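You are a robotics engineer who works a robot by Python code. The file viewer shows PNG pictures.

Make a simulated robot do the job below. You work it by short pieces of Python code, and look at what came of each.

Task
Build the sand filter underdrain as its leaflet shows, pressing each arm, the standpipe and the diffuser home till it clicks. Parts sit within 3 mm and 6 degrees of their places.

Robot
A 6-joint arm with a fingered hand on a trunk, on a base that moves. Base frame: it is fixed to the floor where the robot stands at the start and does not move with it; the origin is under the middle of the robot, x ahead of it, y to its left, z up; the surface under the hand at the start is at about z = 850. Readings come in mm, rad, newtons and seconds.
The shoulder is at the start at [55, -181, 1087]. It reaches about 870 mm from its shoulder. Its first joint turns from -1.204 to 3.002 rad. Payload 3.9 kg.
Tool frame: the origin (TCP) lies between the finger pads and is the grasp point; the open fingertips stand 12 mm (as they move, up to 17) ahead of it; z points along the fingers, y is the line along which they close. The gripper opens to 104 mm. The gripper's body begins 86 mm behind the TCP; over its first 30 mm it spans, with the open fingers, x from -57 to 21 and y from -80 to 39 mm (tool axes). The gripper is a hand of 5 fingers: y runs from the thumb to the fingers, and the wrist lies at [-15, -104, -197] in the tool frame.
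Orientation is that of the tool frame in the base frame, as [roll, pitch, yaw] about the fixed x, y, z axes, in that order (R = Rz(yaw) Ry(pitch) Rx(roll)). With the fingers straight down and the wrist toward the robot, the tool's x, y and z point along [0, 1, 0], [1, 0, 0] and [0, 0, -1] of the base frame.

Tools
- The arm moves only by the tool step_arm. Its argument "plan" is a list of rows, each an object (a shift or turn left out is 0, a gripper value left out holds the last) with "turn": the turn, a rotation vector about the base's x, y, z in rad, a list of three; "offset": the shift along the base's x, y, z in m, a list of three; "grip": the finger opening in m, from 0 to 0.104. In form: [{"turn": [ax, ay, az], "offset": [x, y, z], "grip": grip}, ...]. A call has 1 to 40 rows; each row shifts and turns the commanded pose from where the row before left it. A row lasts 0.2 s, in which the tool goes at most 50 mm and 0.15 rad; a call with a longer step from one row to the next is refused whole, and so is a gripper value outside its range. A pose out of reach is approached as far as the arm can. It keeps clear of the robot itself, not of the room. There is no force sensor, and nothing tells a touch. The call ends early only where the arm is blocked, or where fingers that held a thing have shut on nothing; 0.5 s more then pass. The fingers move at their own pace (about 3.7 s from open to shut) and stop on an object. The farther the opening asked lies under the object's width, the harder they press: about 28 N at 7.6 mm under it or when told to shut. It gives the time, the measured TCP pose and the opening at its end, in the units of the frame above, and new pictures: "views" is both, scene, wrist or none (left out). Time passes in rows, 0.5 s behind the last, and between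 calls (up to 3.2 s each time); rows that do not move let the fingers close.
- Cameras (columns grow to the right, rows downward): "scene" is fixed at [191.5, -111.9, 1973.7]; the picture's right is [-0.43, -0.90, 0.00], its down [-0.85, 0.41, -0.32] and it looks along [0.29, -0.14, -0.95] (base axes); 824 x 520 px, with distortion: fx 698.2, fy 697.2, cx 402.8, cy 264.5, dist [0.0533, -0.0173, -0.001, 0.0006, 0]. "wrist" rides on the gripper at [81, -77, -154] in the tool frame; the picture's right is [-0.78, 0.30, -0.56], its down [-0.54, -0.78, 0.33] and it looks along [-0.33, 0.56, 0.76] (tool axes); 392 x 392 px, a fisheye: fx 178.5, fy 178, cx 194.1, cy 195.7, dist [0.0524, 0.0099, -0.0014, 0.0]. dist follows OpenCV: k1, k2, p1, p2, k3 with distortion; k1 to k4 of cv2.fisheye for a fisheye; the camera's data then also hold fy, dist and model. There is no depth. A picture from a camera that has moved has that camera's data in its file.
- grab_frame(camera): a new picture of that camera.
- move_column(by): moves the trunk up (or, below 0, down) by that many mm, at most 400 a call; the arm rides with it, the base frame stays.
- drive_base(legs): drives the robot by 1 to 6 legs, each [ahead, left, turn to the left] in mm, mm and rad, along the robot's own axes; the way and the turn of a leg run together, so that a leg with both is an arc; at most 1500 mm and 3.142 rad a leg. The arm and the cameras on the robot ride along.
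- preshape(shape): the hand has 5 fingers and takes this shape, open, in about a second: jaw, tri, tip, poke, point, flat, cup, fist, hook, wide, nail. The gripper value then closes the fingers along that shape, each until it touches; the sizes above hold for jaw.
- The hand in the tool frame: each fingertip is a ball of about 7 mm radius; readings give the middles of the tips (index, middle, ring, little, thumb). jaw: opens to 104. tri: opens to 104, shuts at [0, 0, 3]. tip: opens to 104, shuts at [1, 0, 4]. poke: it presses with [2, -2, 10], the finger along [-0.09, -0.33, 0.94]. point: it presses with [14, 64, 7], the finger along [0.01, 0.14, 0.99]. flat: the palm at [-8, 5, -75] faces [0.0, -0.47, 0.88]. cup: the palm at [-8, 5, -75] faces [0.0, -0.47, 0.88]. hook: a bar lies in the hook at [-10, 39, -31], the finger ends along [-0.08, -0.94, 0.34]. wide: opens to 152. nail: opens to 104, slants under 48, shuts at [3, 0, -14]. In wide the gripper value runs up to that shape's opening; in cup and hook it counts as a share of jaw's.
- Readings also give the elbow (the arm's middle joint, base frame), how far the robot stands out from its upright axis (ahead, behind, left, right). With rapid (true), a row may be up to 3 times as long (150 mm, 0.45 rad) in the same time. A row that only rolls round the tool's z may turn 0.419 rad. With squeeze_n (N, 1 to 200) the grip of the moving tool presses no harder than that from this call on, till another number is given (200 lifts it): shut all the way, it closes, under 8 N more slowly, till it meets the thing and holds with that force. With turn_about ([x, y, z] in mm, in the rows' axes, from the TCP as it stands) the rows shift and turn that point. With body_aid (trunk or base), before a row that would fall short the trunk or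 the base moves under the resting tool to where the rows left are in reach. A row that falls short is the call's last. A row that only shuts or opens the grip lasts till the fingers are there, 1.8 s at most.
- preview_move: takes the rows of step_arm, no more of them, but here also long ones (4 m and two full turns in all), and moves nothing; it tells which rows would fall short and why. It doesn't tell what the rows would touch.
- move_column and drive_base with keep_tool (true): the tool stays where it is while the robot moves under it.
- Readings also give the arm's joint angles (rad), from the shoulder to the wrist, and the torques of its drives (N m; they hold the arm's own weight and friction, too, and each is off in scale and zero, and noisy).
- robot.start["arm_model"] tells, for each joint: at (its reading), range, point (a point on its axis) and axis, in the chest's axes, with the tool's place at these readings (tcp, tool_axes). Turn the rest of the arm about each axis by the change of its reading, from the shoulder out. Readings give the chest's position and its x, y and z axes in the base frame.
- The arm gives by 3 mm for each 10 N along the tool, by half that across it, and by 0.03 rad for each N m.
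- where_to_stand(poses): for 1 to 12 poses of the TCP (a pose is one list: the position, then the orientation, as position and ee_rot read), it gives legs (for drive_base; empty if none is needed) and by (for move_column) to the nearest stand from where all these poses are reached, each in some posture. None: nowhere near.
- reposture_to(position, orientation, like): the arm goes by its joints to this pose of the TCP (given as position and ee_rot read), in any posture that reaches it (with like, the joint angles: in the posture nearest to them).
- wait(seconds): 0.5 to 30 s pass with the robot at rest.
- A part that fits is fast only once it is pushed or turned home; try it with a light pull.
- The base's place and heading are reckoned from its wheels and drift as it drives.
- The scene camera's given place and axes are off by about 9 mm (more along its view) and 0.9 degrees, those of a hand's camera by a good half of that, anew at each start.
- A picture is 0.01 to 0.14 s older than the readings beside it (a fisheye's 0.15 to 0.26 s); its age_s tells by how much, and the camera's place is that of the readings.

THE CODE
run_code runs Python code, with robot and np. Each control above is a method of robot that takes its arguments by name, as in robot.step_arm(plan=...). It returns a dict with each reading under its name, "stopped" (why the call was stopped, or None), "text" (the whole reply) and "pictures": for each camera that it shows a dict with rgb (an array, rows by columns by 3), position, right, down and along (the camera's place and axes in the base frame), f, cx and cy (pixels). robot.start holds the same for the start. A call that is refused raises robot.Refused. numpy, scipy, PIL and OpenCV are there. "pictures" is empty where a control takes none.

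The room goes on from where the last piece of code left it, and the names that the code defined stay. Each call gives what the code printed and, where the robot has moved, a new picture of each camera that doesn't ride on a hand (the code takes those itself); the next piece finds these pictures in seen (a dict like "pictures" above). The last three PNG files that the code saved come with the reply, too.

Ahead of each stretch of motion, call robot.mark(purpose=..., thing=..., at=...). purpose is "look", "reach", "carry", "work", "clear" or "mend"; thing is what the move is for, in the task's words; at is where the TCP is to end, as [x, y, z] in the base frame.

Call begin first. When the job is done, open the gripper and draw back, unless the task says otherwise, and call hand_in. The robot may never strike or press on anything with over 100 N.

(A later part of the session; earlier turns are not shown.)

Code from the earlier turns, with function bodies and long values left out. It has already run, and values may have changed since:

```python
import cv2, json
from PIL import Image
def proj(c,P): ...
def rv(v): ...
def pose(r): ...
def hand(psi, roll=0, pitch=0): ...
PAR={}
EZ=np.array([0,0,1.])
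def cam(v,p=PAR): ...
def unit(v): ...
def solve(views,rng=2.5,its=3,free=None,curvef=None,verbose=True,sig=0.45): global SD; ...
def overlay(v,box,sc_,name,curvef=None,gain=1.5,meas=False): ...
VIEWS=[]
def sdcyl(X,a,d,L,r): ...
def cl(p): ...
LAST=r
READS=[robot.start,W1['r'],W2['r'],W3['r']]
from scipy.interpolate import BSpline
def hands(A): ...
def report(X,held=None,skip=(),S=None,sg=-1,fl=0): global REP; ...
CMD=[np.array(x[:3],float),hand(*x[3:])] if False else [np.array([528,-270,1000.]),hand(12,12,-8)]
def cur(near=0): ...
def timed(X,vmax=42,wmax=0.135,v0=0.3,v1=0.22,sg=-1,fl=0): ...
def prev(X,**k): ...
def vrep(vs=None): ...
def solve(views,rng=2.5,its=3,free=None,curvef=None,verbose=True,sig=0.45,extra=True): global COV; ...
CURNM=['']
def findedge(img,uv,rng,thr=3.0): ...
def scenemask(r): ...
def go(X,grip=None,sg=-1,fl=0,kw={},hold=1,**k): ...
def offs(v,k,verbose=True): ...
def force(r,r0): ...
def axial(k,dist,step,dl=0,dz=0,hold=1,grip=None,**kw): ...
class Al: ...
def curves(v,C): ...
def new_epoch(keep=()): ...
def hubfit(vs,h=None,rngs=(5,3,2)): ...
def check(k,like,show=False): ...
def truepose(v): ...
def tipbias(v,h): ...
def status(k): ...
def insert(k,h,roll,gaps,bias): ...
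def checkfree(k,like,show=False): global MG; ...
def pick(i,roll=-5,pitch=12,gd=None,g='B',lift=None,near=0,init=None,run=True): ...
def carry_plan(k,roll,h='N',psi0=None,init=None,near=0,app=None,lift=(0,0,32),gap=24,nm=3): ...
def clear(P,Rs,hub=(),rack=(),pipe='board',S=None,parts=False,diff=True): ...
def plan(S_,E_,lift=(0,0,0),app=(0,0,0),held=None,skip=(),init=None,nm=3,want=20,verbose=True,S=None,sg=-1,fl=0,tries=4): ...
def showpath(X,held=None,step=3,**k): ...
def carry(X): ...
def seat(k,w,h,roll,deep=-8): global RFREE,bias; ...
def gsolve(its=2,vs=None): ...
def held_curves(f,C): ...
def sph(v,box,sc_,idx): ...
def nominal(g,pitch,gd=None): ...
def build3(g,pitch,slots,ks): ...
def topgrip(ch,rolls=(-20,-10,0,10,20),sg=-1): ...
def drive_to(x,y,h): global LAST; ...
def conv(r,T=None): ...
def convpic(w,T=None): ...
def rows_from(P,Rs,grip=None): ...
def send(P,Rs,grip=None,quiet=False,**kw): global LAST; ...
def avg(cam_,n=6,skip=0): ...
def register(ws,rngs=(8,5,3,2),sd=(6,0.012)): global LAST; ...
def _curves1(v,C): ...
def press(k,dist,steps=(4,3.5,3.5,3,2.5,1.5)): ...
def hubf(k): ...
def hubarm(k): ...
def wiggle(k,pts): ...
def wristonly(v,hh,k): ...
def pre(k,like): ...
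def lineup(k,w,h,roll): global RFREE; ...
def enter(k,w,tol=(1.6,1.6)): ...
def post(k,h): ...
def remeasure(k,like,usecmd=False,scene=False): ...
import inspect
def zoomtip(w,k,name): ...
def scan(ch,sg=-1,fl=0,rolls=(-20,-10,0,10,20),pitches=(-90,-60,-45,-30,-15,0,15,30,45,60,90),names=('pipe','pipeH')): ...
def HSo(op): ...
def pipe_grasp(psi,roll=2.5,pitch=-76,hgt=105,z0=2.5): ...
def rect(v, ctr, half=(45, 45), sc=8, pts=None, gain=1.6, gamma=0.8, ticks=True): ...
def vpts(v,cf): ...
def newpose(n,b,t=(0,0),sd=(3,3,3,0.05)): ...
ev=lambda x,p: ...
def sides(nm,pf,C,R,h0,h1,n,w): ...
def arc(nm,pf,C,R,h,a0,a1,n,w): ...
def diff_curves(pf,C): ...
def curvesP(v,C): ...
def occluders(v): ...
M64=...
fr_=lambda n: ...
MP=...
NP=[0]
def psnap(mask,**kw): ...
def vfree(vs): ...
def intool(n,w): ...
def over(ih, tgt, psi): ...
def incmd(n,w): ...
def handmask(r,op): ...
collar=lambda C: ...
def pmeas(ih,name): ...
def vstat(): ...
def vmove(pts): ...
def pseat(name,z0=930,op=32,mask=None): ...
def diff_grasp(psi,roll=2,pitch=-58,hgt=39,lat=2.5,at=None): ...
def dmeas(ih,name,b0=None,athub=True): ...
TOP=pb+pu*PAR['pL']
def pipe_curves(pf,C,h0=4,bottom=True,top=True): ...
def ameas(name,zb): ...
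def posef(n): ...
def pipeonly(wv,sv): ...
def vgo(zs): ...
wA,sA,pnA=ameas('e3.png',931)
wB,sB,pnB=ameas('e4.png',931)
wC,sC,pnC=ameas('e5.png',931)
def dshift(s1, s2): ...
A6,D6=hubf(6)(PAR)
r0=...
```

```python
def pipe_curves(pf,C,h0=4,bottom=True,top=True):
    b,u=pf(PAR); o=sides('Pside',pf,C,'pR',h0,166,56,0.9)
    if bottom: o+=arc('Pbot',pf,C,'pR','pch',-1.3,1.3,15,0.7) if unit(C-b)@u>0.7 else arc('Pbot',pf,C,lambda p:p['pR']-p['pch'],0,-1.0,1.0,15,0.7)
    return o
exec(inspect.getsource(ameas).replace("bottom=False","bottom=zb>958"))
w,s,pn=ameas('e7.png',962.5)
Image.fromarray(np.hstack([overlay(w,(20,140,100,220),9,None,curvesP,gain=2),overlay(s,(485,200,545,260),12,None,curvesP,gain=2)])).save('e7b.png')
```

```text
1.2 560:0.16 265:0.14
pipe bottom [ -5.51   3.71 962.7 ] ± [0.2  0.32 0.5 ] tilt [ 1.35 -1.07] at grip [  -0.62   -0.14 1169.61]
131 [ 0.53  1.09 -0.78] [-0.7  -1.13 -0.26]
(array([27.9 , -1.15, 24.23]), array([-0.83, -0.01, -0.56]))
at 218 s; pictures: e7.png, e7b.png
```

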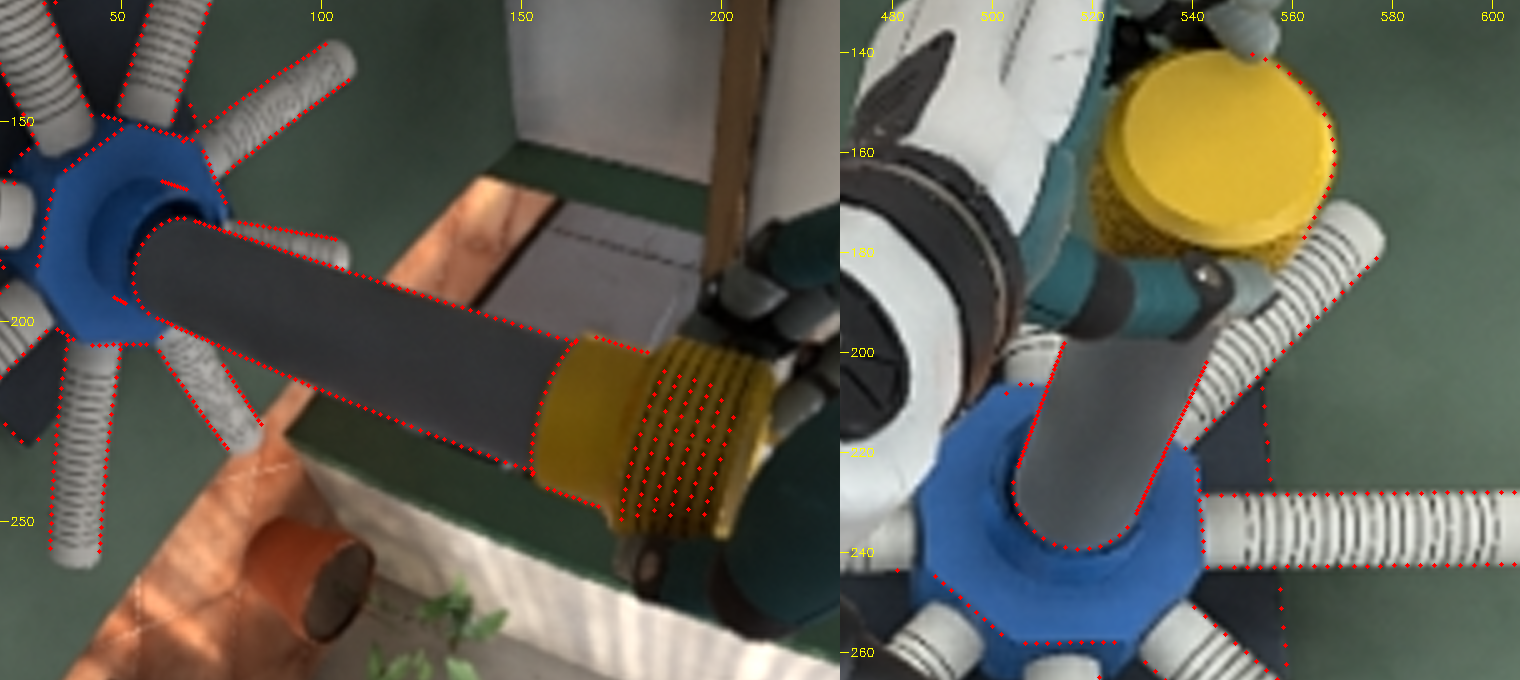

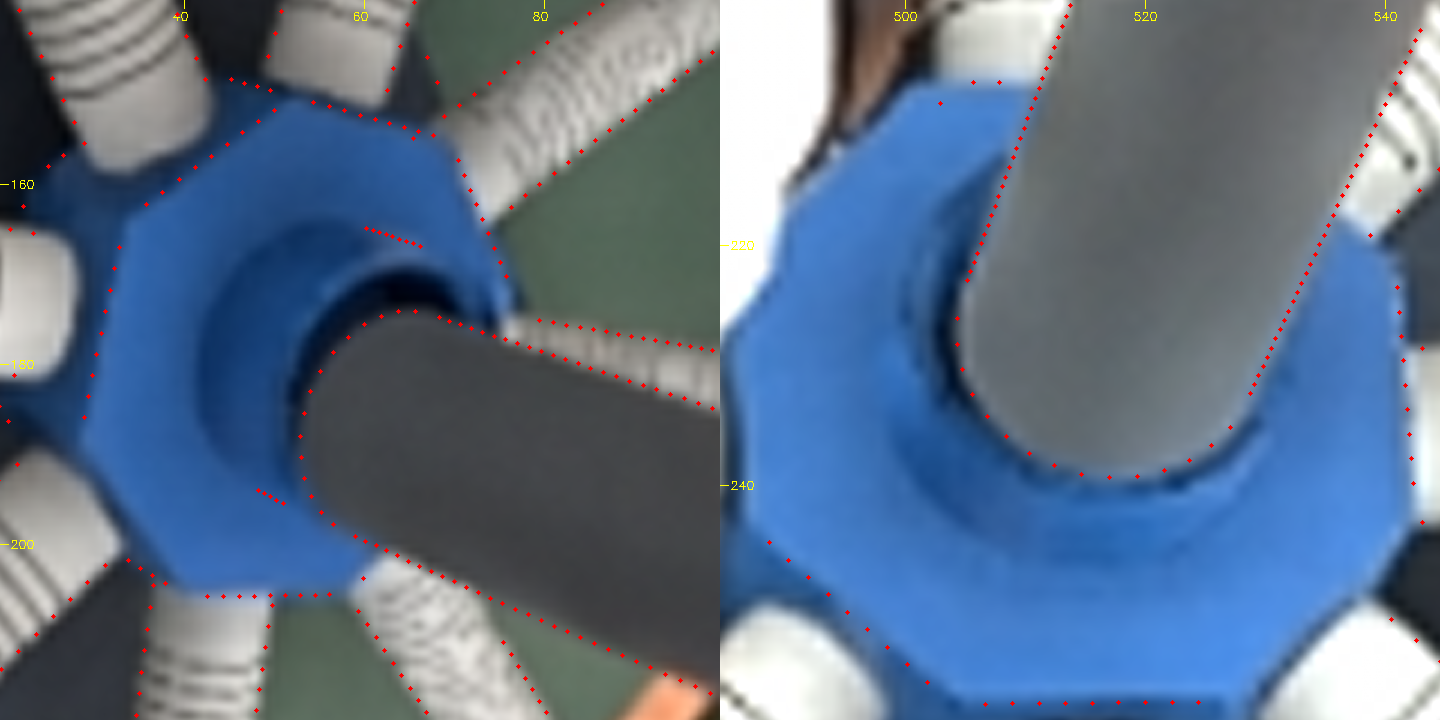

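```python
ih=incmd(pn,w); E=over(ih,[PAR['hx']-0.1,PAR['hy']-0.1,958.3],-15); c_=cur(-15); print(E-c_)
Y=np.array([c_+(E-c_)*[.55,.55,.25,.55,.55,.55],c_+(E-c_)*[1,1,.65,1,1,1],E]); r=send(Y[:,:3],hands(Y[:,3:])); RFREE=LAST
```

```text
[ 0.53  0.04 -4.31  0.   -1.58 -0.68]
t 218.8 3 rows; pos [ 484.3  -453.31 1166.5 ] err [0.16 1.19 1.51] mrad [ 7.94  0.78 -0.61] grip 42.6
at 219 s; pictures: scene
```

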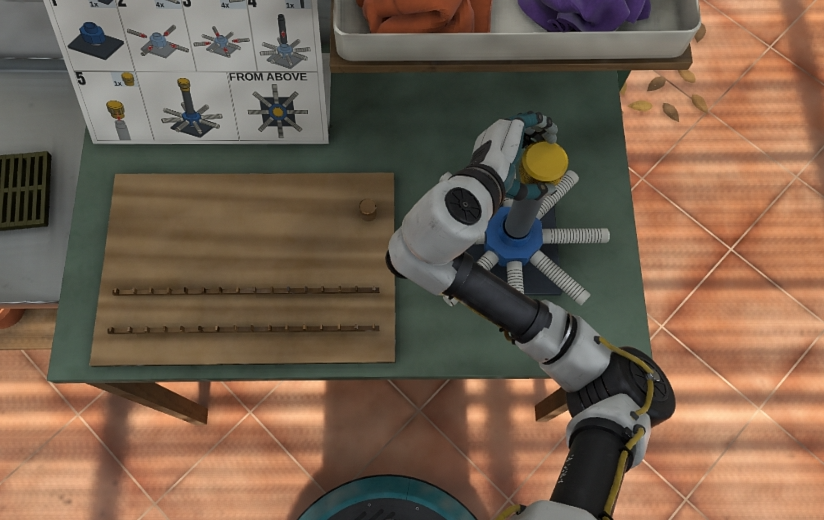

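```python
w,s,pn=ameas('e8.png',958.6); print(LAST['joint torques'])
Image.fromarray(np.hstack([overlay(w,(20,140,100,220),9,None,curvesP,gain=2),overlay(s,(485,200,545,260),12,None,curvesP,gain=2)])).save('e8b.png')
```

```text
1.2 544:0.17 270:0.13
pipe bottom [ -1.06   0.6  960.12] ± [0.2  0.32 0.49] tilt [ 0.18 -0.12] at grip [  -0.39    0.16 1167.12]
133 [ 0.35  0.78 -0.17] [ 0.11 -1.    0.73]
(array([27.91, -0.99, 24.3 ]), array([-0.83, -0.  , -0.56]))
[8.4, 11.47, -0.09, 3.75, -1.65, 0.46, -0.06]
at 219 s; pictures: e8.png, e8b.png
```

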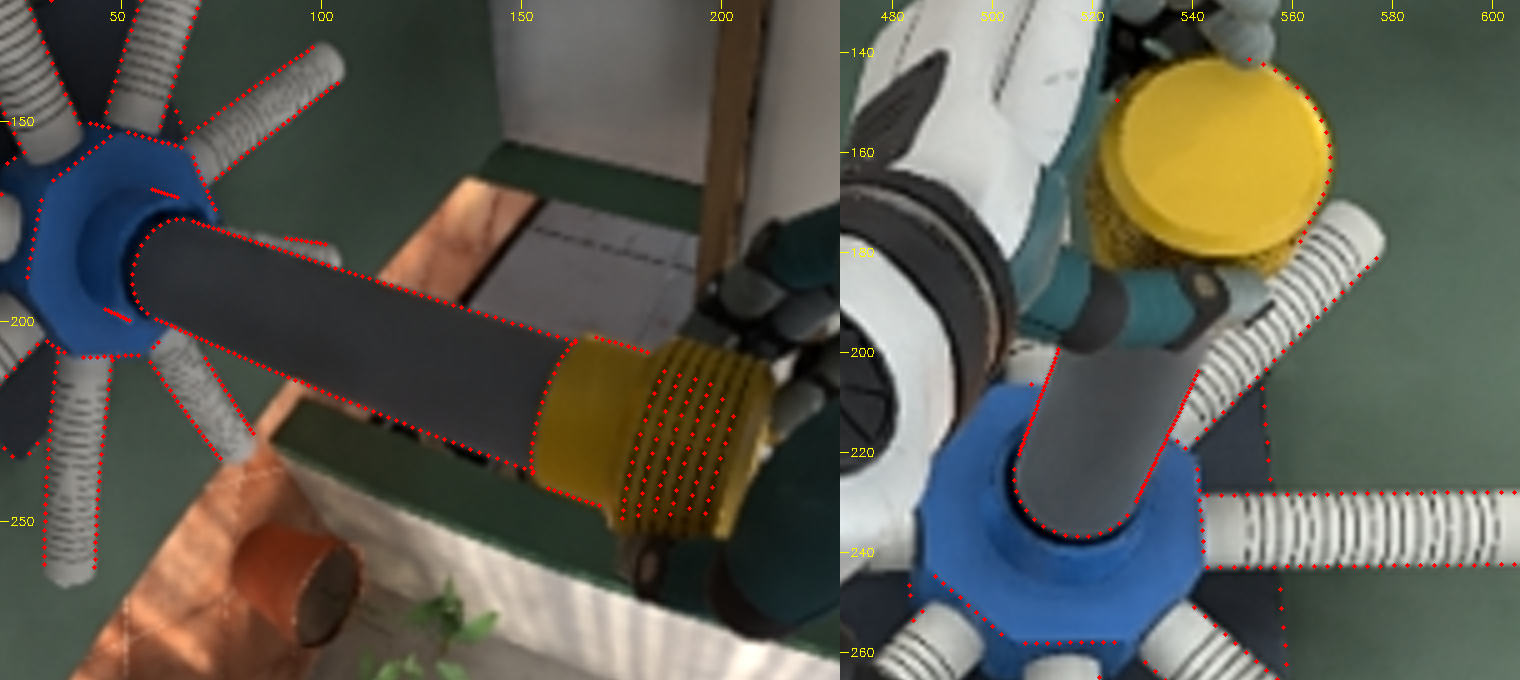

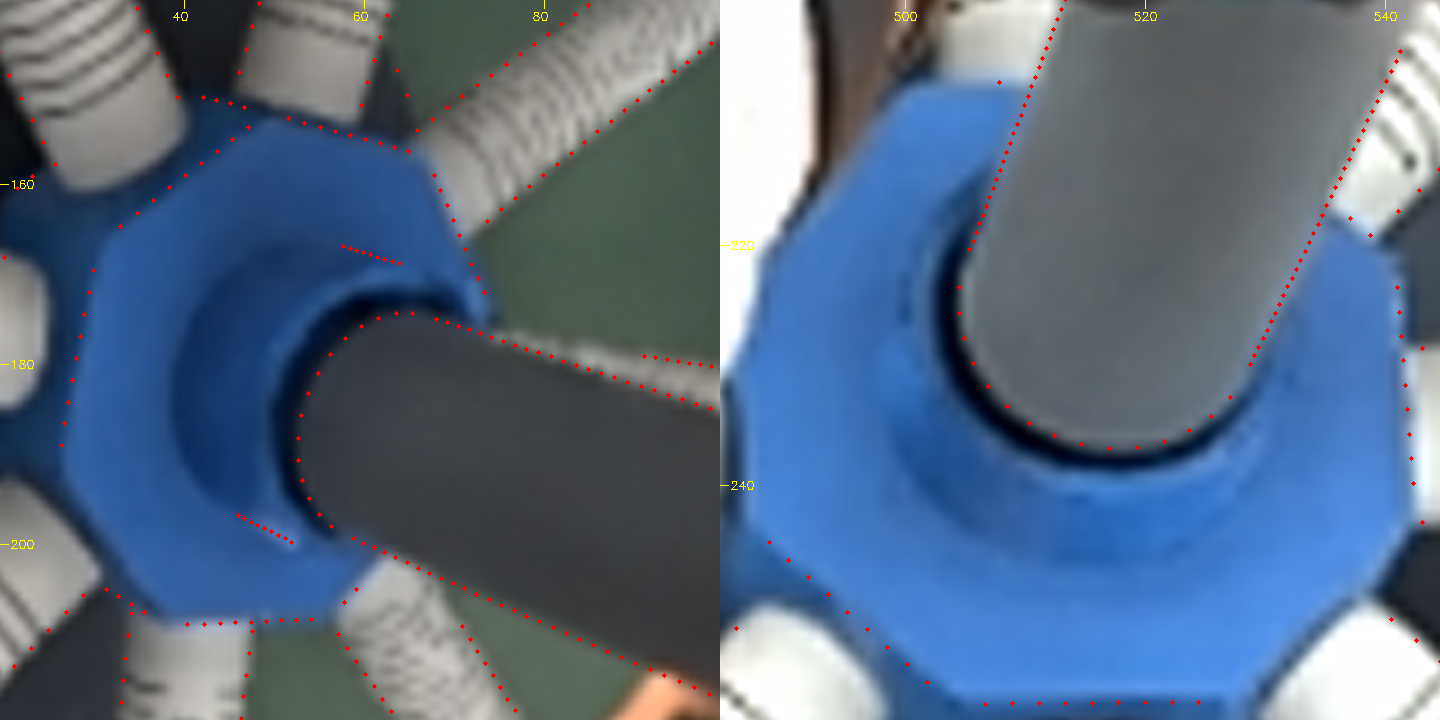

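```python
b,u=posef(pn)(PAR); R0c=rv(np.cross(u,EZ))@CMD[1]; C0=CMD[0]+[0.3,-0.15,0]
def vgo(zs):
    send(np.array([[C0[0],C0[1],z] for z in zs]),[R0c]*len(zs),quiet=True); e=vstat(); print('   ',LAST['joint torques']); return e
robot.mark(purpose='work',thing='standpipe',at=cl([C0[0],C0[1],1136.5]))
e=vgo(C0[2]-np.array([1.5,4,7,10.5,14]))
if e[2]<3.5 and force(LAST,RFREE)[2]>-4:
    RFREE=LAST; e=vgo([1146.5,1142,1138,1134.5,1131.5,1129,1127.3,1126.5])
    e=vgo([1129,1132,1134.5,1136.5,1138,1139,1139.6])
```

```text
t 220.2 z 1151.8 cmd 1151.0 err [-0.14  0.64  0.81] mrad [10.  4. -1.] F [-0.97  2.4  -0.28] grip 42.6
    [7.23, 10.97, -0.23, 4.5, -1.62, 0.46, 0.03]
t 222.1 z 1135.6 cmd 1126.5 err [0.66 1.94 9.1 ] mrad [ -2. -15.   1.] F [ -2.07   2.52 -17.2 ] grip 42.7
    [1.2, 3.83, -0.22, 1.61, 1.91, -0.47, 0.41]
t 223.9 z 1139.9 cmd 1139.6 err [0.96 1.14 0.3 ] mrad [13.  2.  1.] F [ 1.01 -1.76  0.68] grip 42.7
    [8.25, 11.56, -0.3, 4.08, -1.77, 0.54, 0.02]
at 224 s; pictures: scene
```

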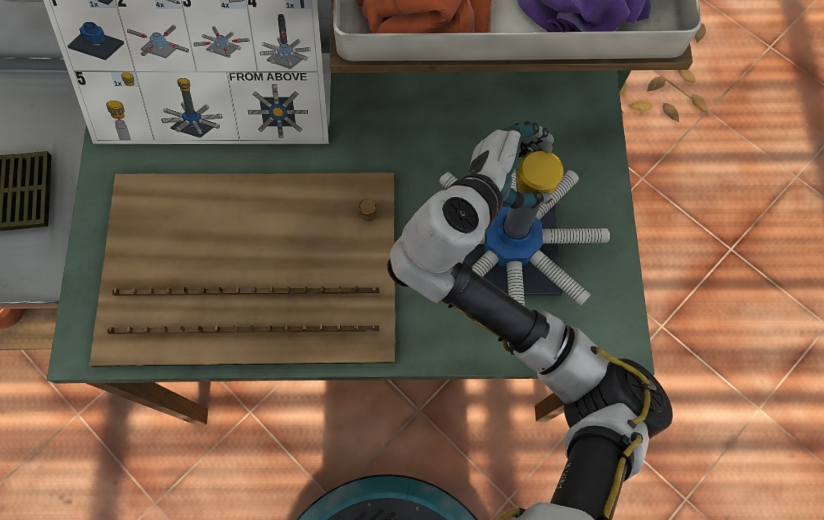

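```python
wD,sD,pnD=ameas('e9.png',931.5); print('scene: rise vs pressed %.2f, vs unloaded %.2f'%(dshift(sA,sD),dshift(sB,sD)))
```

```text
1.2 546:0.16 269:0.14
pipe bottom [  0.57  -0.11 933.31] ± [0.29 0.62 0.5 ] tilt [-0.12 -0.01] at grip [   0.14   -0.15 1140.31]
135 [-0.05  1.11 -0.24] [-1.72  1.96 -0.35]
(array([28.2 , -0.54, 24.53]), array([-0.83, -0.01, -0.56]))
scene: rise vs pressed 1.76, vs unloaded 2.16
at 224 s; pictures: e9.png
```

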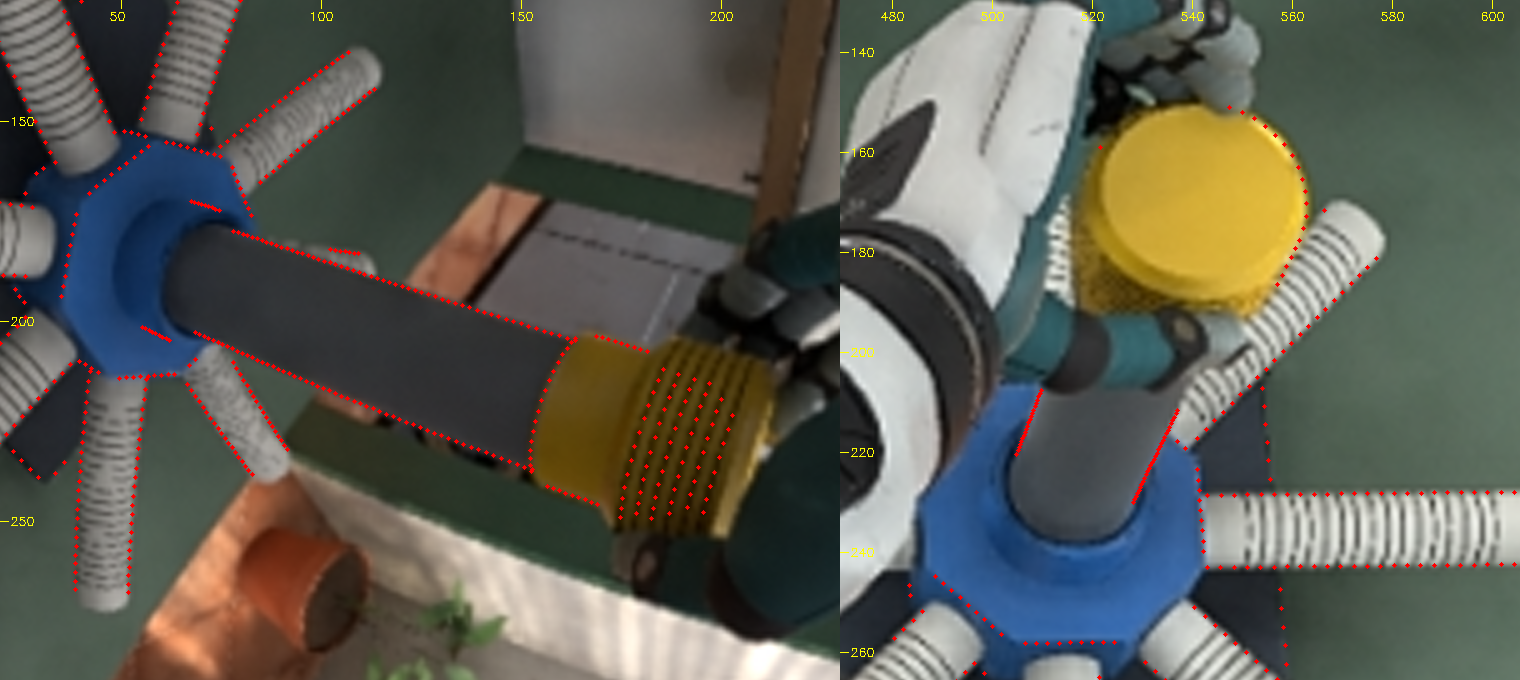

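```python
R_=hand(-37,3.5,-76); G=np.r_[np.array([PAR['hx'],PAR['hy'],931+82])-R_@[0,0,2.5]+[-0.6,-0.4,0],-37,3.5,-76]; S_=cur(-15); S_[2]-=3.6
tt=np.linspace(0,1,120)[:,None]; X=S_+(G-S_)*tt; print(S_,G)
Sx=HSo(74); Xs=X[:,None,:3]+np.einsum('nij,sj->nsi',hands(X[:,3:]),Sx[:,:3]); Hc=np.array([PAR['hx'],PAR['hy'],0])
dcl=np.minimum(sdcyl(Xs,Hc+EZ*1100,EZ,25,22.7),sdcyl(Xs,Hc+EZ*1122,EZ,35,28.7))-Sx[:,3]; print('diffuser clearance',dcl.min(1)[::10].round())
report(X,S=Sx); print(timed(X,v1=0.15).round())
```

```text
[ 484.44 -454.65 1136.    -15.      0.03  -56.31] [ 483.7  -454.83 1013.6   -37.      3.5   -76.  ]
diffuser clearance [ 7.  7.  8.  8.  7.  7.  8. 13. 14. 18. 25. 33.]
path: qual 0.20 (at 0.00) jump 0.01 len 122 zmax 1136 {'pipe': 15}
[[ 484. -455. 1128.  -16.    0.  -58.]
 [ 484. -455. 1112.  -19.    1.  -60.]
 [ 484. -455. 1087.  -24.    1.  -64.]
 [ 484. -455. 1061.  -28.    2.  -68.]
 [ 484. -455. 1042.  -32.    3.  -71.]
 [ 484. -455. 1028.  -34.    3.  -74.]
 [ 484. -455. 1019.  -36.    3.  -75.]
 [ 484. -455. 1014.  -37.    4.  -76.]]
at 224 s; pictures: none, as the robot has not moved
```

```python
assert prev(X)
robot.mark(purpose='mend',thing='standpipe',at=cl(G[:3]))
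Y=timed(X,v1=0.15); P_=np.vstack([CMD[0]-[0,0,2.2],S_[:3],S_[:3],Y[:,:3]]); Rs_=[CMD[1]]*3+list(hands(Y[:,3:]))
r=send(P_[:3],Rs_[:3],grip=[0,0,72]); assert r['grip_width']>66
r=send(P_[3:],Rs_[3:],grip=[72]*4+[52]*(len(Y)-4)); print(r['fingertips'],r['joint torques'])
```

```text
t 225.6 3 rows; pos [ 484.8  -453.71 1136.7 ] err [0.36 0.94 0.7 ] mrad [10.46 -2.49  0.53] grip 71.2  
t 228.7 8 rows; pos [ 485.1  -453.91 1013.8 ] err [1.39 0.92 0.2 ] mrad [ 6.34  1.96 -2.72] grip 51.8  
[[5.6, 32.9, 4.6], [-10.9, 33.2, 2.5], [-27.3, 33.6, 0.1], [-42.7, 35.1, -12.3], [-0.4, -32.7, 2.8]] [10.47, 8.13, -0.27, 6.33, -1.28, -0.11, -0.01]
at 229 s; pictures: scene
```

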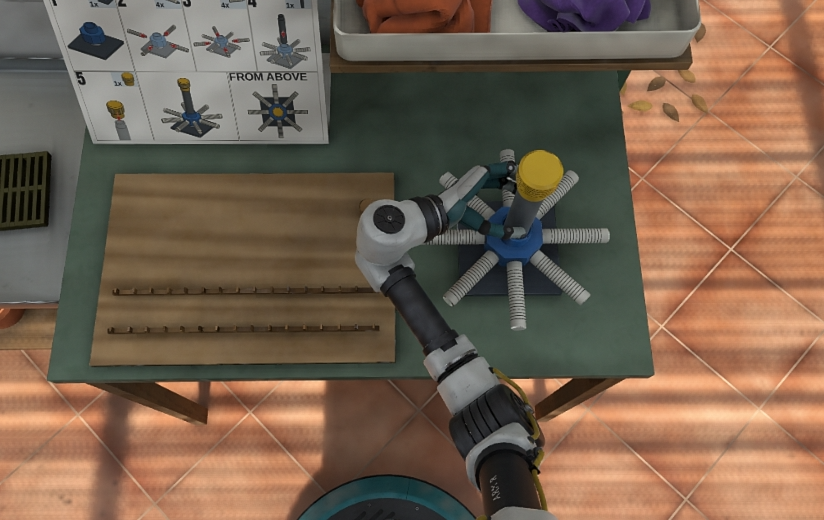

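```python
def bmeas(name,zb,op=32,mask=None):
    NP[0]+=1; pn=newpose('Q%d_'%NP[0],(PAR['hx'],PAR['hy'],zb),sd=(1.5,1.5,3,0.03)); dn='A'+pn
    w,s=psnap(MP if mask is None else mask,dp=dn,pp=pn,pkw=dict(h0=max(4,958-zb),bottom=zb>958.5,top=False)); w['more']=collar; s['mask']=s['mask']|handmask(w['r'],op); s['drop']=('harmring','colin','board','Dbot')
    uv=proj(cam(s),[PAR['hx'],PAR['hy'],zb+215])[0]; m=np.zeros((520,824),np.uint8); cv2.circle(m,(int(uv[0])+4,int(uv[1])),28,1,-1); s['mask']&=m==0
    w['drop']=('harmring','colin','D')
    for rng in (4,3,2,1.5,1.2): solve([w,s],rng,3,lambda n:n.startswith((pn,)+vfree([w])),curvesP,extra=False,verbose=rng<1.3)
    b,u=posef(pn)(PAR); H0=np.array([PAR['hx'],PAR['hy'],0]); print('pipe bottom',b-H0,'±',np.array([SD[pn+k] for k in 'xyz']),'tilt',np.degrees(u[:2]),'top px',proj(cam(s),b+u*220)); vrep([w]); print(intool(pn,w))
    Image.fromarray(np.hstack([rect(w,[PAR['hx'],PAR['hy'],975],(56,56),6,pts=vpts(w,curvesP)),overlay(s,(472,138,584,250),6,None,curvesP)])).save(name); return w,s,pn
wE,sE,pnE=bmeas('f1.png',931,52,M64|MP); RFREE=LAST
r=send([CMD[0]],[CMD[1]],grip=0); vstat(); print(r['fingertips'],r['joint torques']); CS=CMD[0].copy()
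e=vmove([(0,0,t) for t in (1.2,2.4,3.2)]); print(LAST['joint torques'])
```

```text
1.2 347:0.20 457:0.14
pipe bottom [  0.06   0.03 931.55] ± [0.29 0.46 2.18] tilt [ 0.23 -0.19] top px [[540.52 169.47]]
137 [ 0.9   0.16 -2.  ] [-2.39 -1.61  0.67]
(array([76.79,  4.44, 23.62]), array([-0.97, -0.06, -0.25]))
t 230.4 1 rows; pos [ 485.   -453.61 1014.1 ] err [1.29 1.22 0.5 ] mrad [ 8.86  2.85 -3.49] grip 28.3  
t 230.4 z 1014.1 cmd 1013.6 err [1.29 1.22 0.5 ] mrad [ 9.  3. -3.] F [ 0.83 -0.84 -1.32] grip 28.3
[[6.1, 22.9, 4.1], [-10.9, 22.2, 4.1], [-28.5, 21.7, -0.3], [-43.1, 19.3, -10.9], [0.5, -24.6, 3.8]] [10.54, 7.94, -0.28, 5.66, -1.12, 0.08, 0.13]
t 231.5 z 1017.6 cmd 1016.8 err [ 0.19 -0.38  0.8 ] mrad [ 9.  3. -3.] F [ 1.27 -1.88  1.46] grip 28.0
[11.65, 9.37, -0.23, 6.06, -1.69, 0.13, -0.04]
at 232 s; pictures: scene, f1.png
```

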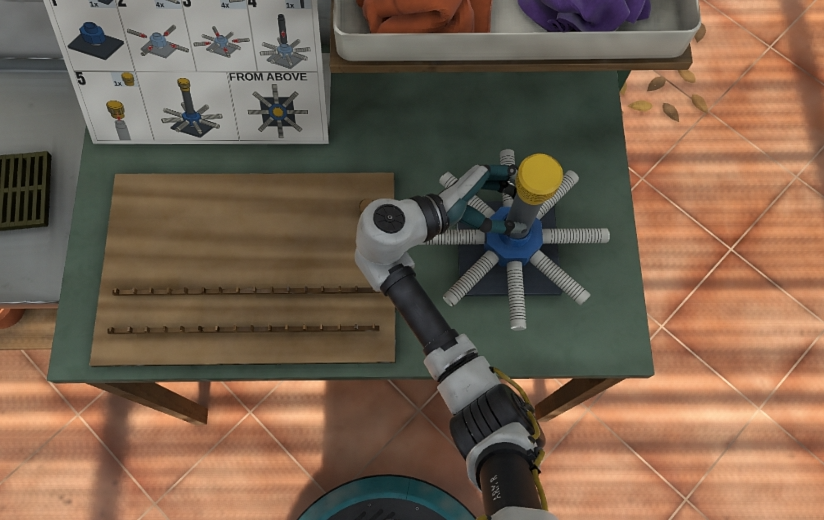

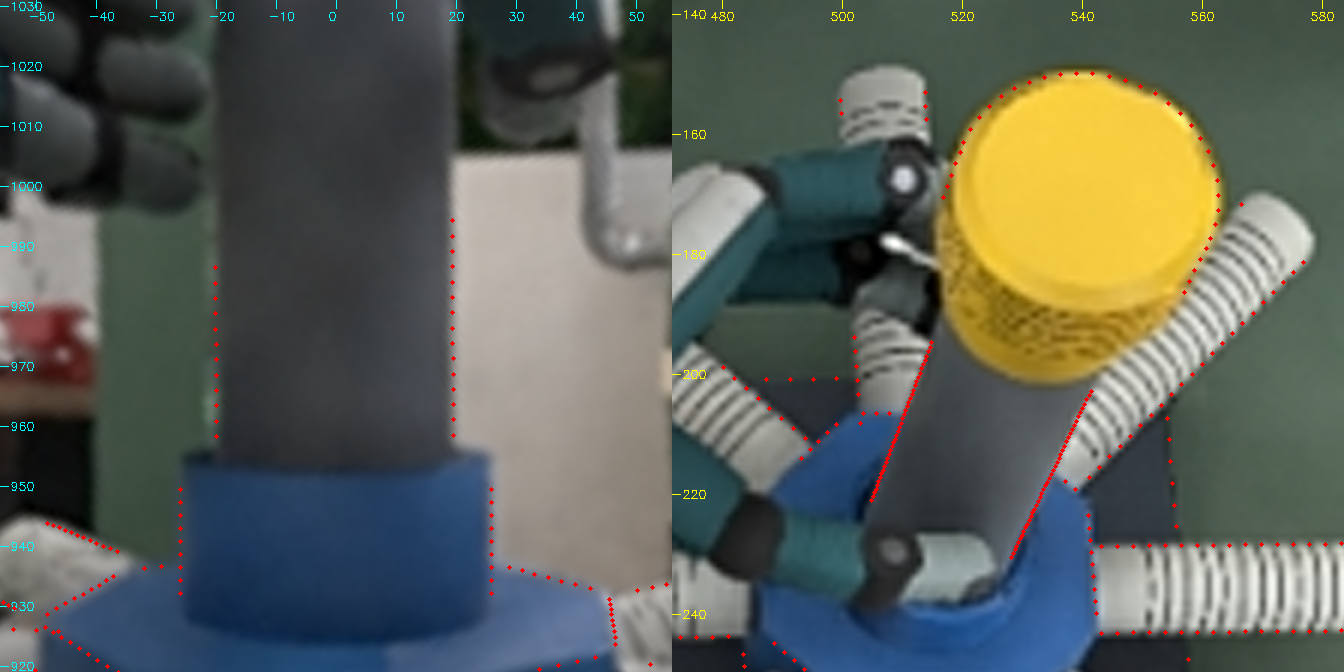

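```python
w,s,pn=bmeas('f2.png',932)
```

```text
1.2 360:0.20 438:0.14
pipe bottom [  0.37  -0.62 933.48] ± [0.24 0.45 2.23] tilt [-1.31  1.06] top px [[540.06 173.56]]
139 [ 0.48  0.77 -2.67] [-2.65 -2.13  1.23]
(array([78.08,  6.55, 23.24]), array([-0.96, -0.09, -0.25]))
at 232 s; pictures: f2.png
```

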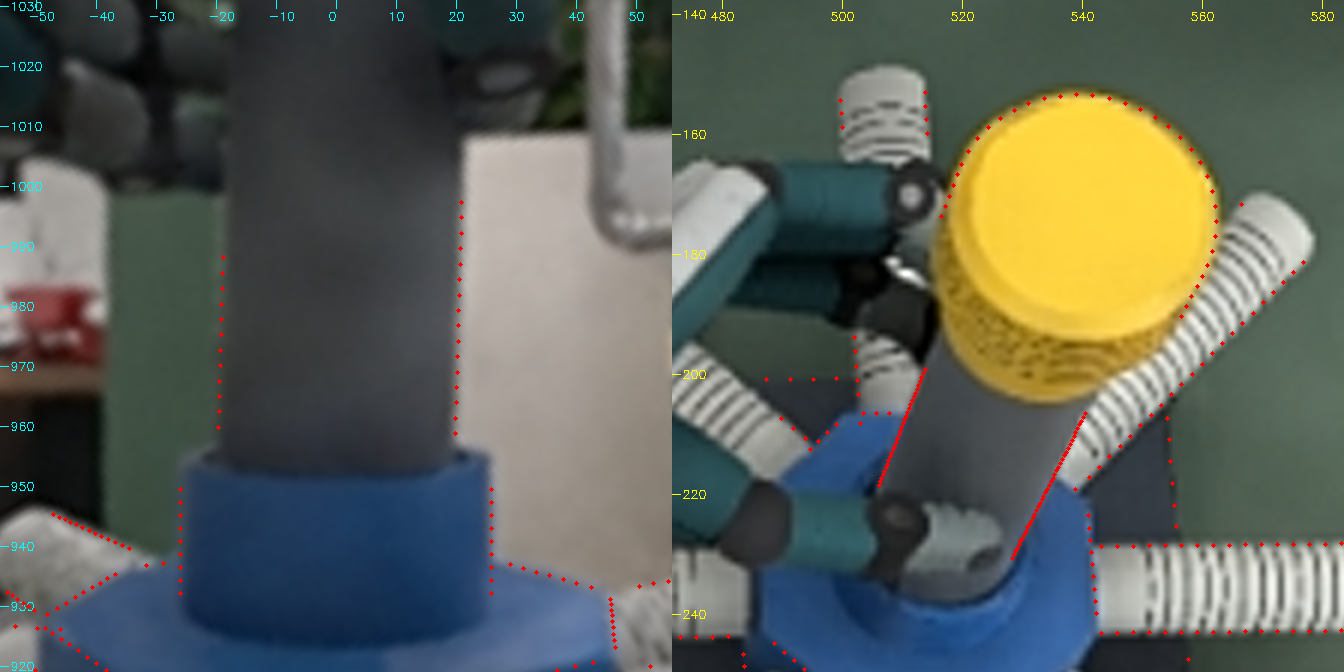

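```python
ih=incmd(pn,w); E=over(ih,[PAR['hx']-0.4,PAR['hy']+0.1,963],-37); c_=cur(-37); print(E-c_)
Y=np.array([c_+(E-c_)*[a_,a_,b_,a_,a_,a_] for a_,b_ in ((.4,.1),(.8,.32),(1,.62),(1,.87),(1,1))]); r=send(Y[:,:3],hands(Y[:,3:])); RFREE=LAST; print(r['joint torques'])
```

```text
[ 1.14 -0.82 29.51  0.    1.69  0.06]
t 232.9 5 rows; pos [ 486.09 -454.61 1049.6 ] err [1.25 1.04 3.29] mrad [ 6.77 -3.8  -1.81] grip 27.0  
[11.54, 8.12, -0.47, 6.37, -1.73, -0.05, -0.1]
at 233 s; pictures: scene
```

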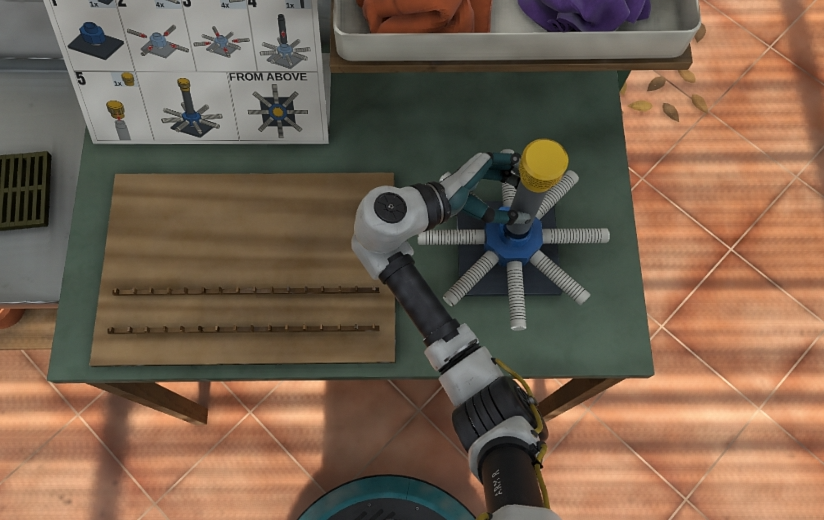

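```python
w,s,pn=bmeas('f3.png',963.5)
```

```text
1.2 388:0.19 455:0.15
pipe bottom [  0.6   -0.88 963.85] ± [0.16 0.3  0.26] tilt [-0.13  0.57] top px [[544.4  159.15]]
141 [-0.26  0.48 -4.47] [-3.08  1.11  0.82]
(array([77.48,  6.98, 23.88]), array([-0.96, -0.1 , -0.25]))
at 233 s; pictures: f3.png
```

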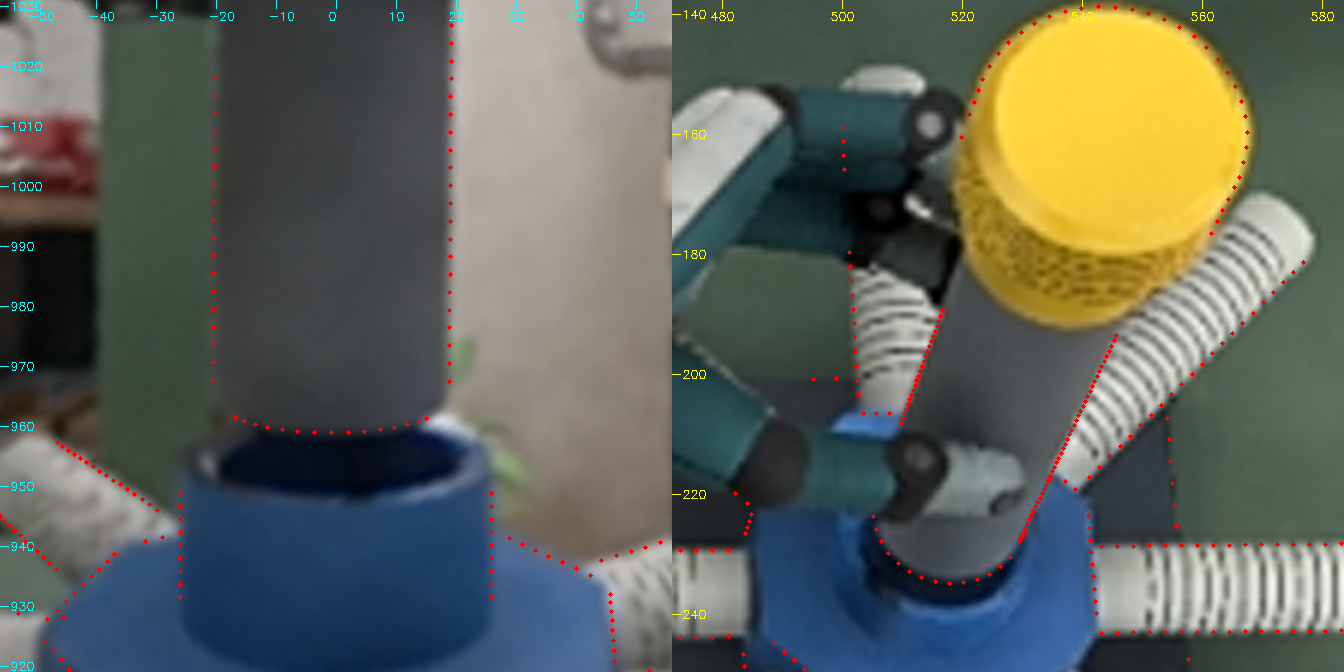

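```python
ih=incmd(pn,w); E=over(ih,[PAR['hx']-0.15,PAR['hy']-0.05,963.85],-37); c_=cur(-37); print(E-c_)
C0=E[:3].copy(); R0c=hand(*E[3:]); ZS=C0[2]-(963.85-931.2); print(ZS)
robot.mark(purpose='work',thing='standpipe',at=cl([C0[0],C0[1],ZS]))
e=vgo(C0[2]-np.array([2,5.5,9,12.5,17,22]))
```

```text
[-0.56  0.01  0.01  0.    0.45  0.38]
1013.6712815555037
t 234.5 z 1025.6 cmd 1024.3 err [1.01 0.93 1.28] mrad [ 5.  1. -0.] F [-0.45 -0.68 -0.43] grip 26.5
    [10.68, 8.34, -0.46, 6.65, -1.67, -0.05, -0.03]
at 234 s; pictures: scene
```

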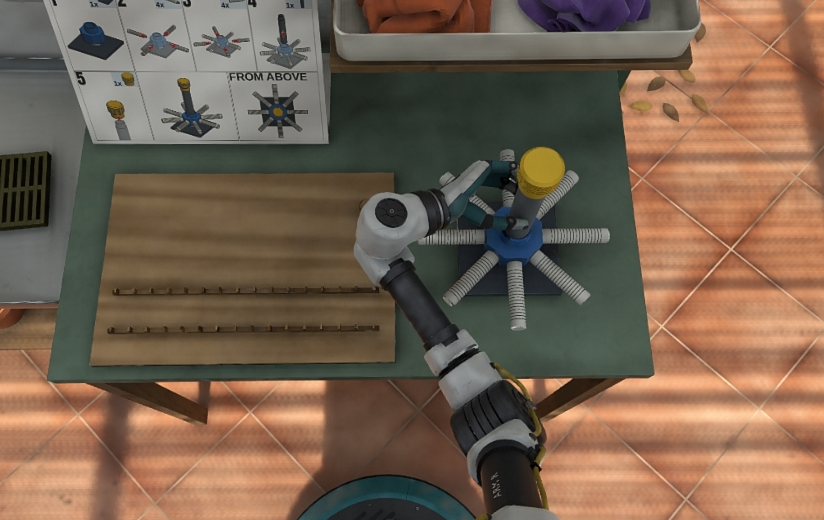

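```python
w,s,pn=bmeas('f4.png',942); b,u=posef(pn)(PAR)
if e[2]<3.6 and force(LAST,RFREE)[2]>-4 and np.degrees(np.hypot(*u[:2]))<0.8:
    RFREE=LAST; e=vgo(ZS+np.array([7,3,-0.5,-3.5,-6,-8,-9.3]))
```

```text
1.2 370:0.20 435:0.13
pipe bottom [ -0.66  -1.1  943.28] ± [0.24 0.42 1.86] tilt [0.1  0.44] top px [[541.83 166.53]]
143 [0.88 0.14 1.11] [-2.02 -0.47 -0.49]
(array([79.19,  7.68, 25.18]), array([-0.96, -0.1 , -0.26]))
t 236.0 z 1011.8 cmd 1004.4 err [0.11 0.63 7.43] mrad [-2. -7. -0.] F [ -0.92  -0.46 -12.76] grip 26.5
    [6.57, 3.57, -0.37, 2.94, 1.01, -0.01, 0.32]
at 236 s; pictures: scene, f4.png
```

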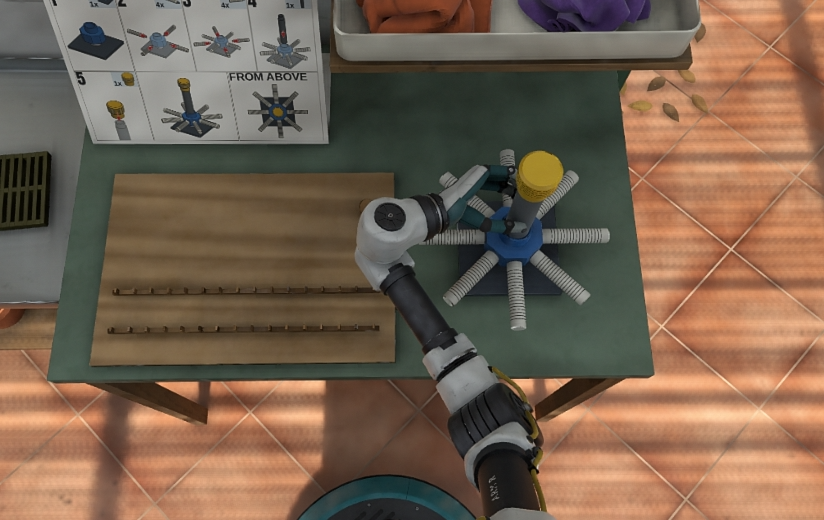

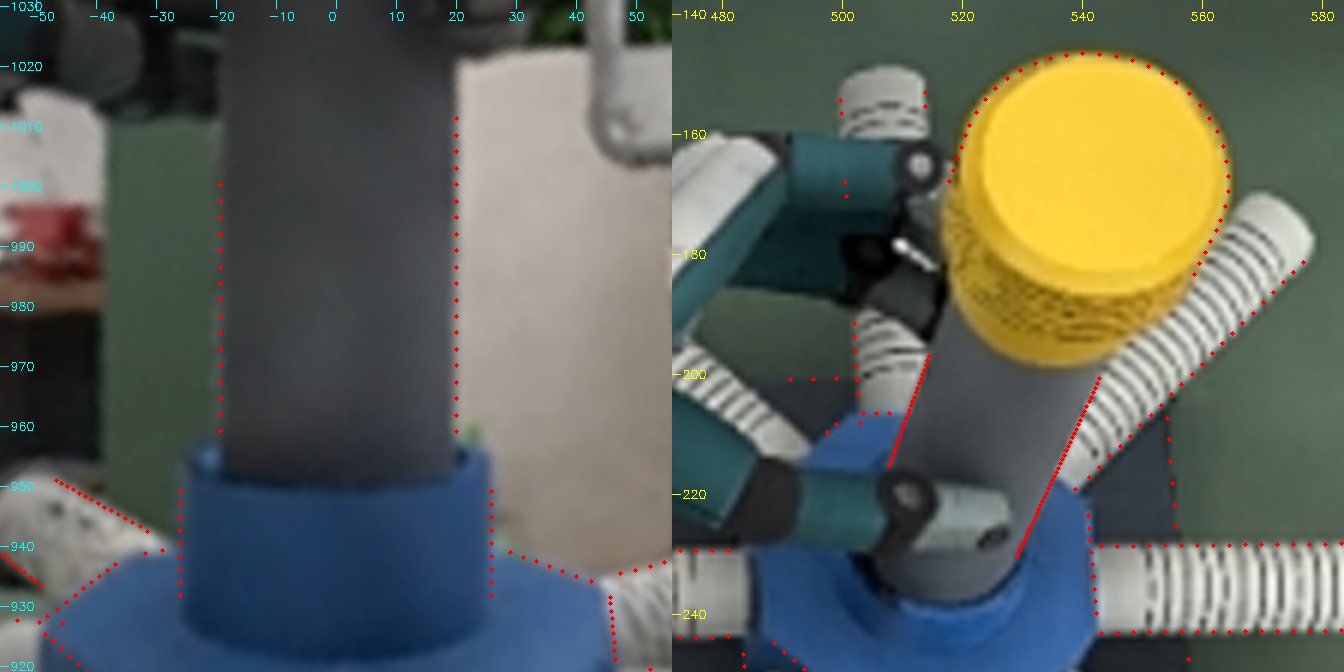

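```python
wF,sF,pnF=bmeas('f5.png',931.2)
e=vgo([1002.4,1000.8]); e=vgo([1004,1008,1011,1012.8,1013.8,1014.4])
```

```text
1.2 350:0.20 445:0.15
pipe bottom [ -0.14  -0.15 931.47] ± [0.24 0.44 1.54] tilt [ 0.07 -0.01] top px [[540.46 170.14]]
145 [ 1.21  0.13 -1.7 ] [-0.64 -0.52  0.35]
(array([74.93,  5.57, 22.6 ]), array([-0.96, -0.09, -0.25]))
t 236.7 z 1009.6 cmd 1000.8 err [0.92 1.53 8.8 ] mrad [ -5. -12.  -0.] F [ -0.47  -0.88 -18.67] grip 26.5
    [4.93, 1.57, -0.5, 1.65, 2.38, 0.24, 0.5]
t 238.0 z 1012.6 cmd 1014.4 err [ 1.62  1.13 -1.8 ] mrad [10.  2.  3.] F [-2.29 -1.85  5.47] grip 26.2
    [11.57, 11.21, -0.34, 7.49, -2.86, -0.61, -0.24]
at 238 s; pictures: scene, f5.png
```

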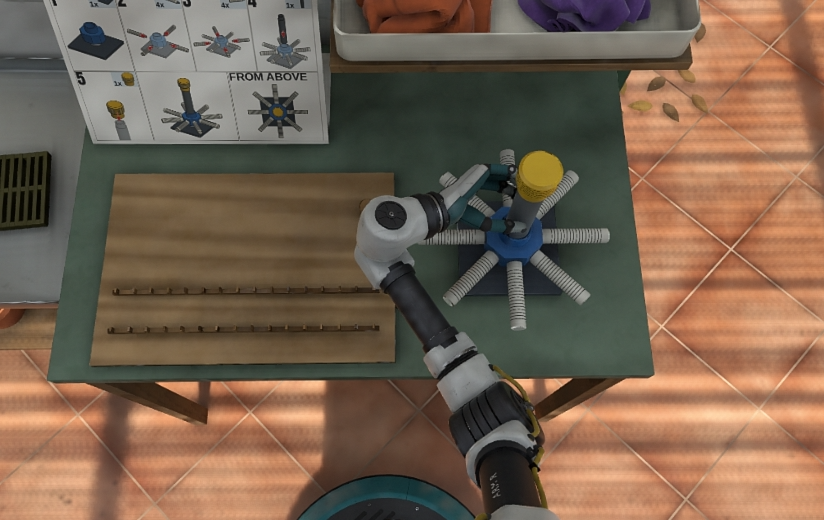

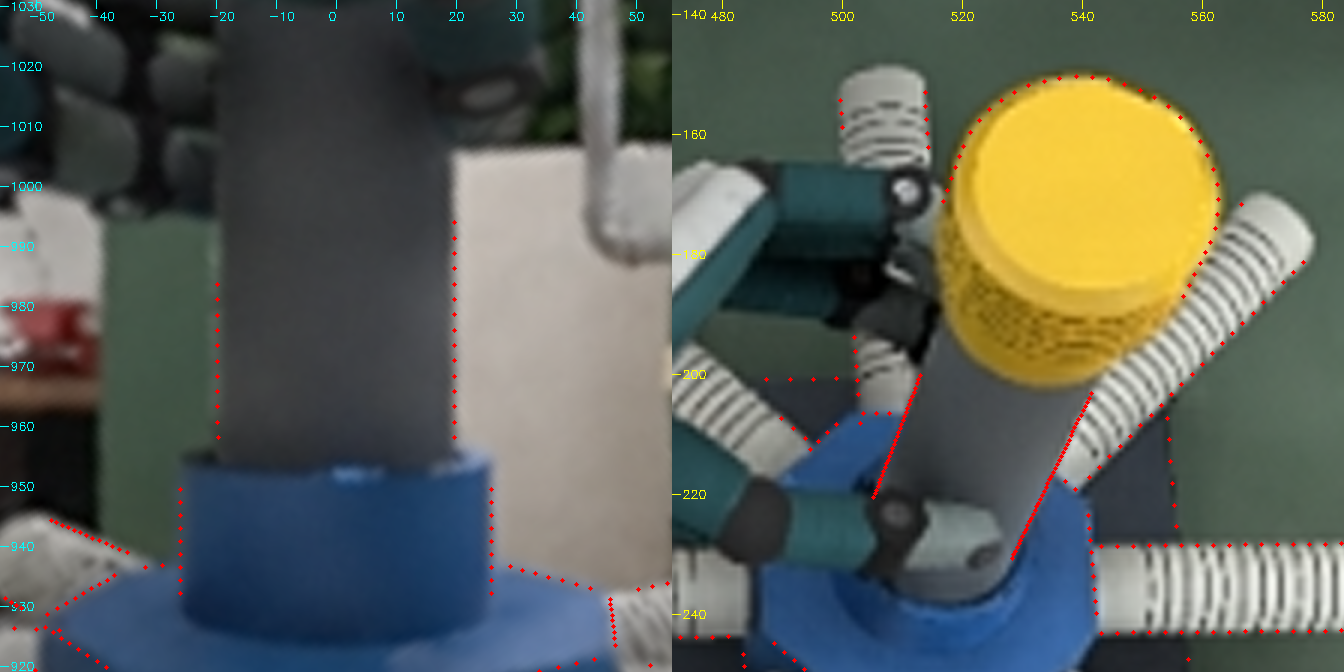

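```python
wG,sG,pnG=bmeas('f6.png',931.2); print('rise %.2f'%dshift(sF,sG))
```

```text
1.2 358:0.20 443:0.14
pipe bottom [ -0.13  -0.27 932.01] ± [0.23 0.43 1.38] tilt [0.  0.1] top px [[540.42 170.2 ]]
147 [ 0.96  0.06 -2.37] [-3.25 -1.94 -2.25]
(array([75.09,  6.6 , 23.67]), array([-0.96, -0.1 , -0.25]))
rise -0.10
at 238 s; pictures: f6.png
```

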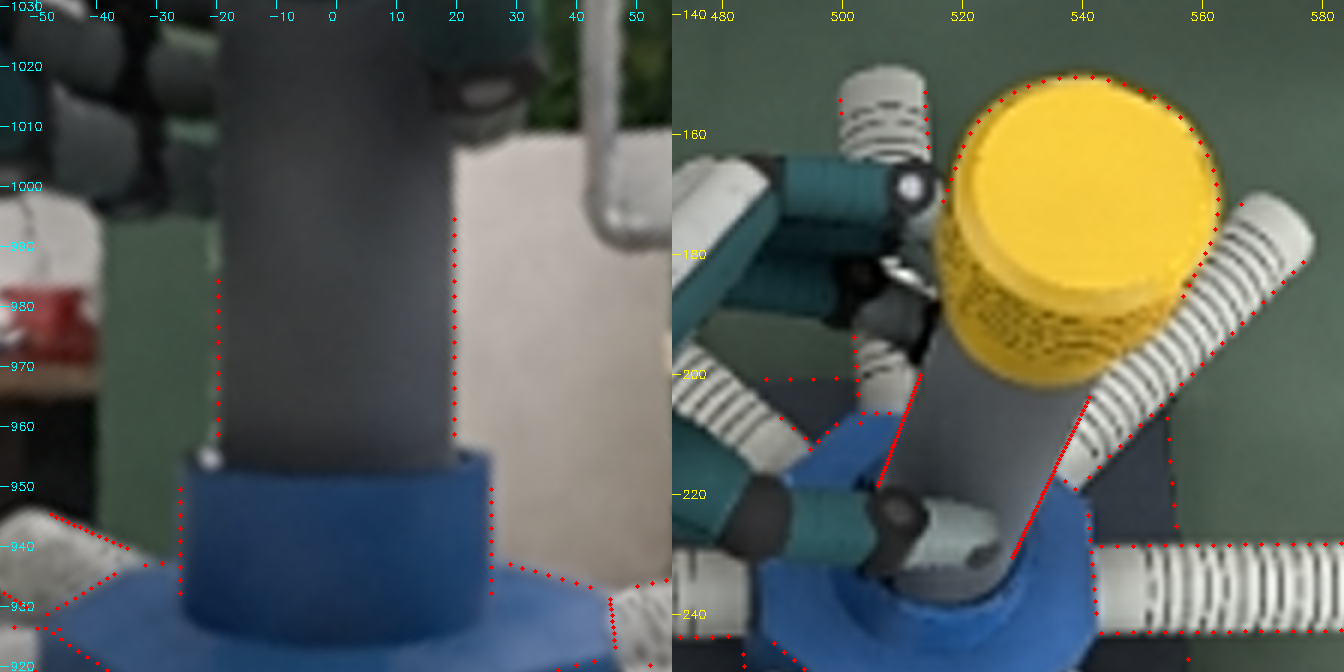

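```python
hz0=unit(CMD[1][:,2]*[1,1,0]); S_=cur(-37); S_[2]=1011.8
E=np.r_[S_[:3]-hz0*125+[-45,25,75],-20,4,-70]
Cn=np.array([S_,np.r_[S_[:3]-hz0*45,S_[3:]],np.r_[S_[:3]-hz0*85+[0,0,10],S_[3:]],E]); X=BSpline([0,0,0,0,1,1,1,1],Cn,3)(np.linspace(0,1,160)); report(X,S=HSo(52)); showpath(X,step=1,S=HSo(52))
assert REP['q']>0.1 and REP['cl']['pipe']>=3 and REP['cl']['shelf']>40 and prev(X)
robot.mark(purpose='clear',thing='standpipe',at=cl(E[:3]))
r=send([S_[:3]+[0,0,0.8],S_[:3],S_[:3]],[CMD[1]]*3,grip=[0,0,52]); assert r['grip_width']>48
r=go(X,grip=80,hold=0)
```

```text
path: qual 0.32 (at 0.00) jump 0.01 len 161 zmax 1087 {'hub': 41, 'pipe': 4}
7 rows
[ 495. -442. 1012.  -37.    6.  -76.] 0.33 {'pipe': 7}
[ 509. -421. 1017.  -36.    6.  -75.] 0.33 {'pipe': 23}
[ 522. -392. 1031.  -34.    5.  -74.] 0.33 {}
[ 524. -367. 1051.  -29.    5.  -73.] 0.34 {}
[ 522. -351. 1067.  -25.    4.  -72.] 0.35 {}
[ 519. -340. 1079.  -22.    4.  -71.] 0.36 {}
[ 517. -333. 1087.  -20.    4.  -70.] 0.37 {}
t 239.7 3 rows; pos [ 485.59 -455.61 1013.1 ] err [1.31 0.03 1.3 ] mrad [7.17 0.64 1.05] grip 52.9  
t 241.5 7 rows; pos [ 517.16 -332.18 1089.1 ] err [0.15 0.57 2.3 ] mrad [11.4   1.03 -1.65] grip 80.1
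at 242 s; pictures: scene
```

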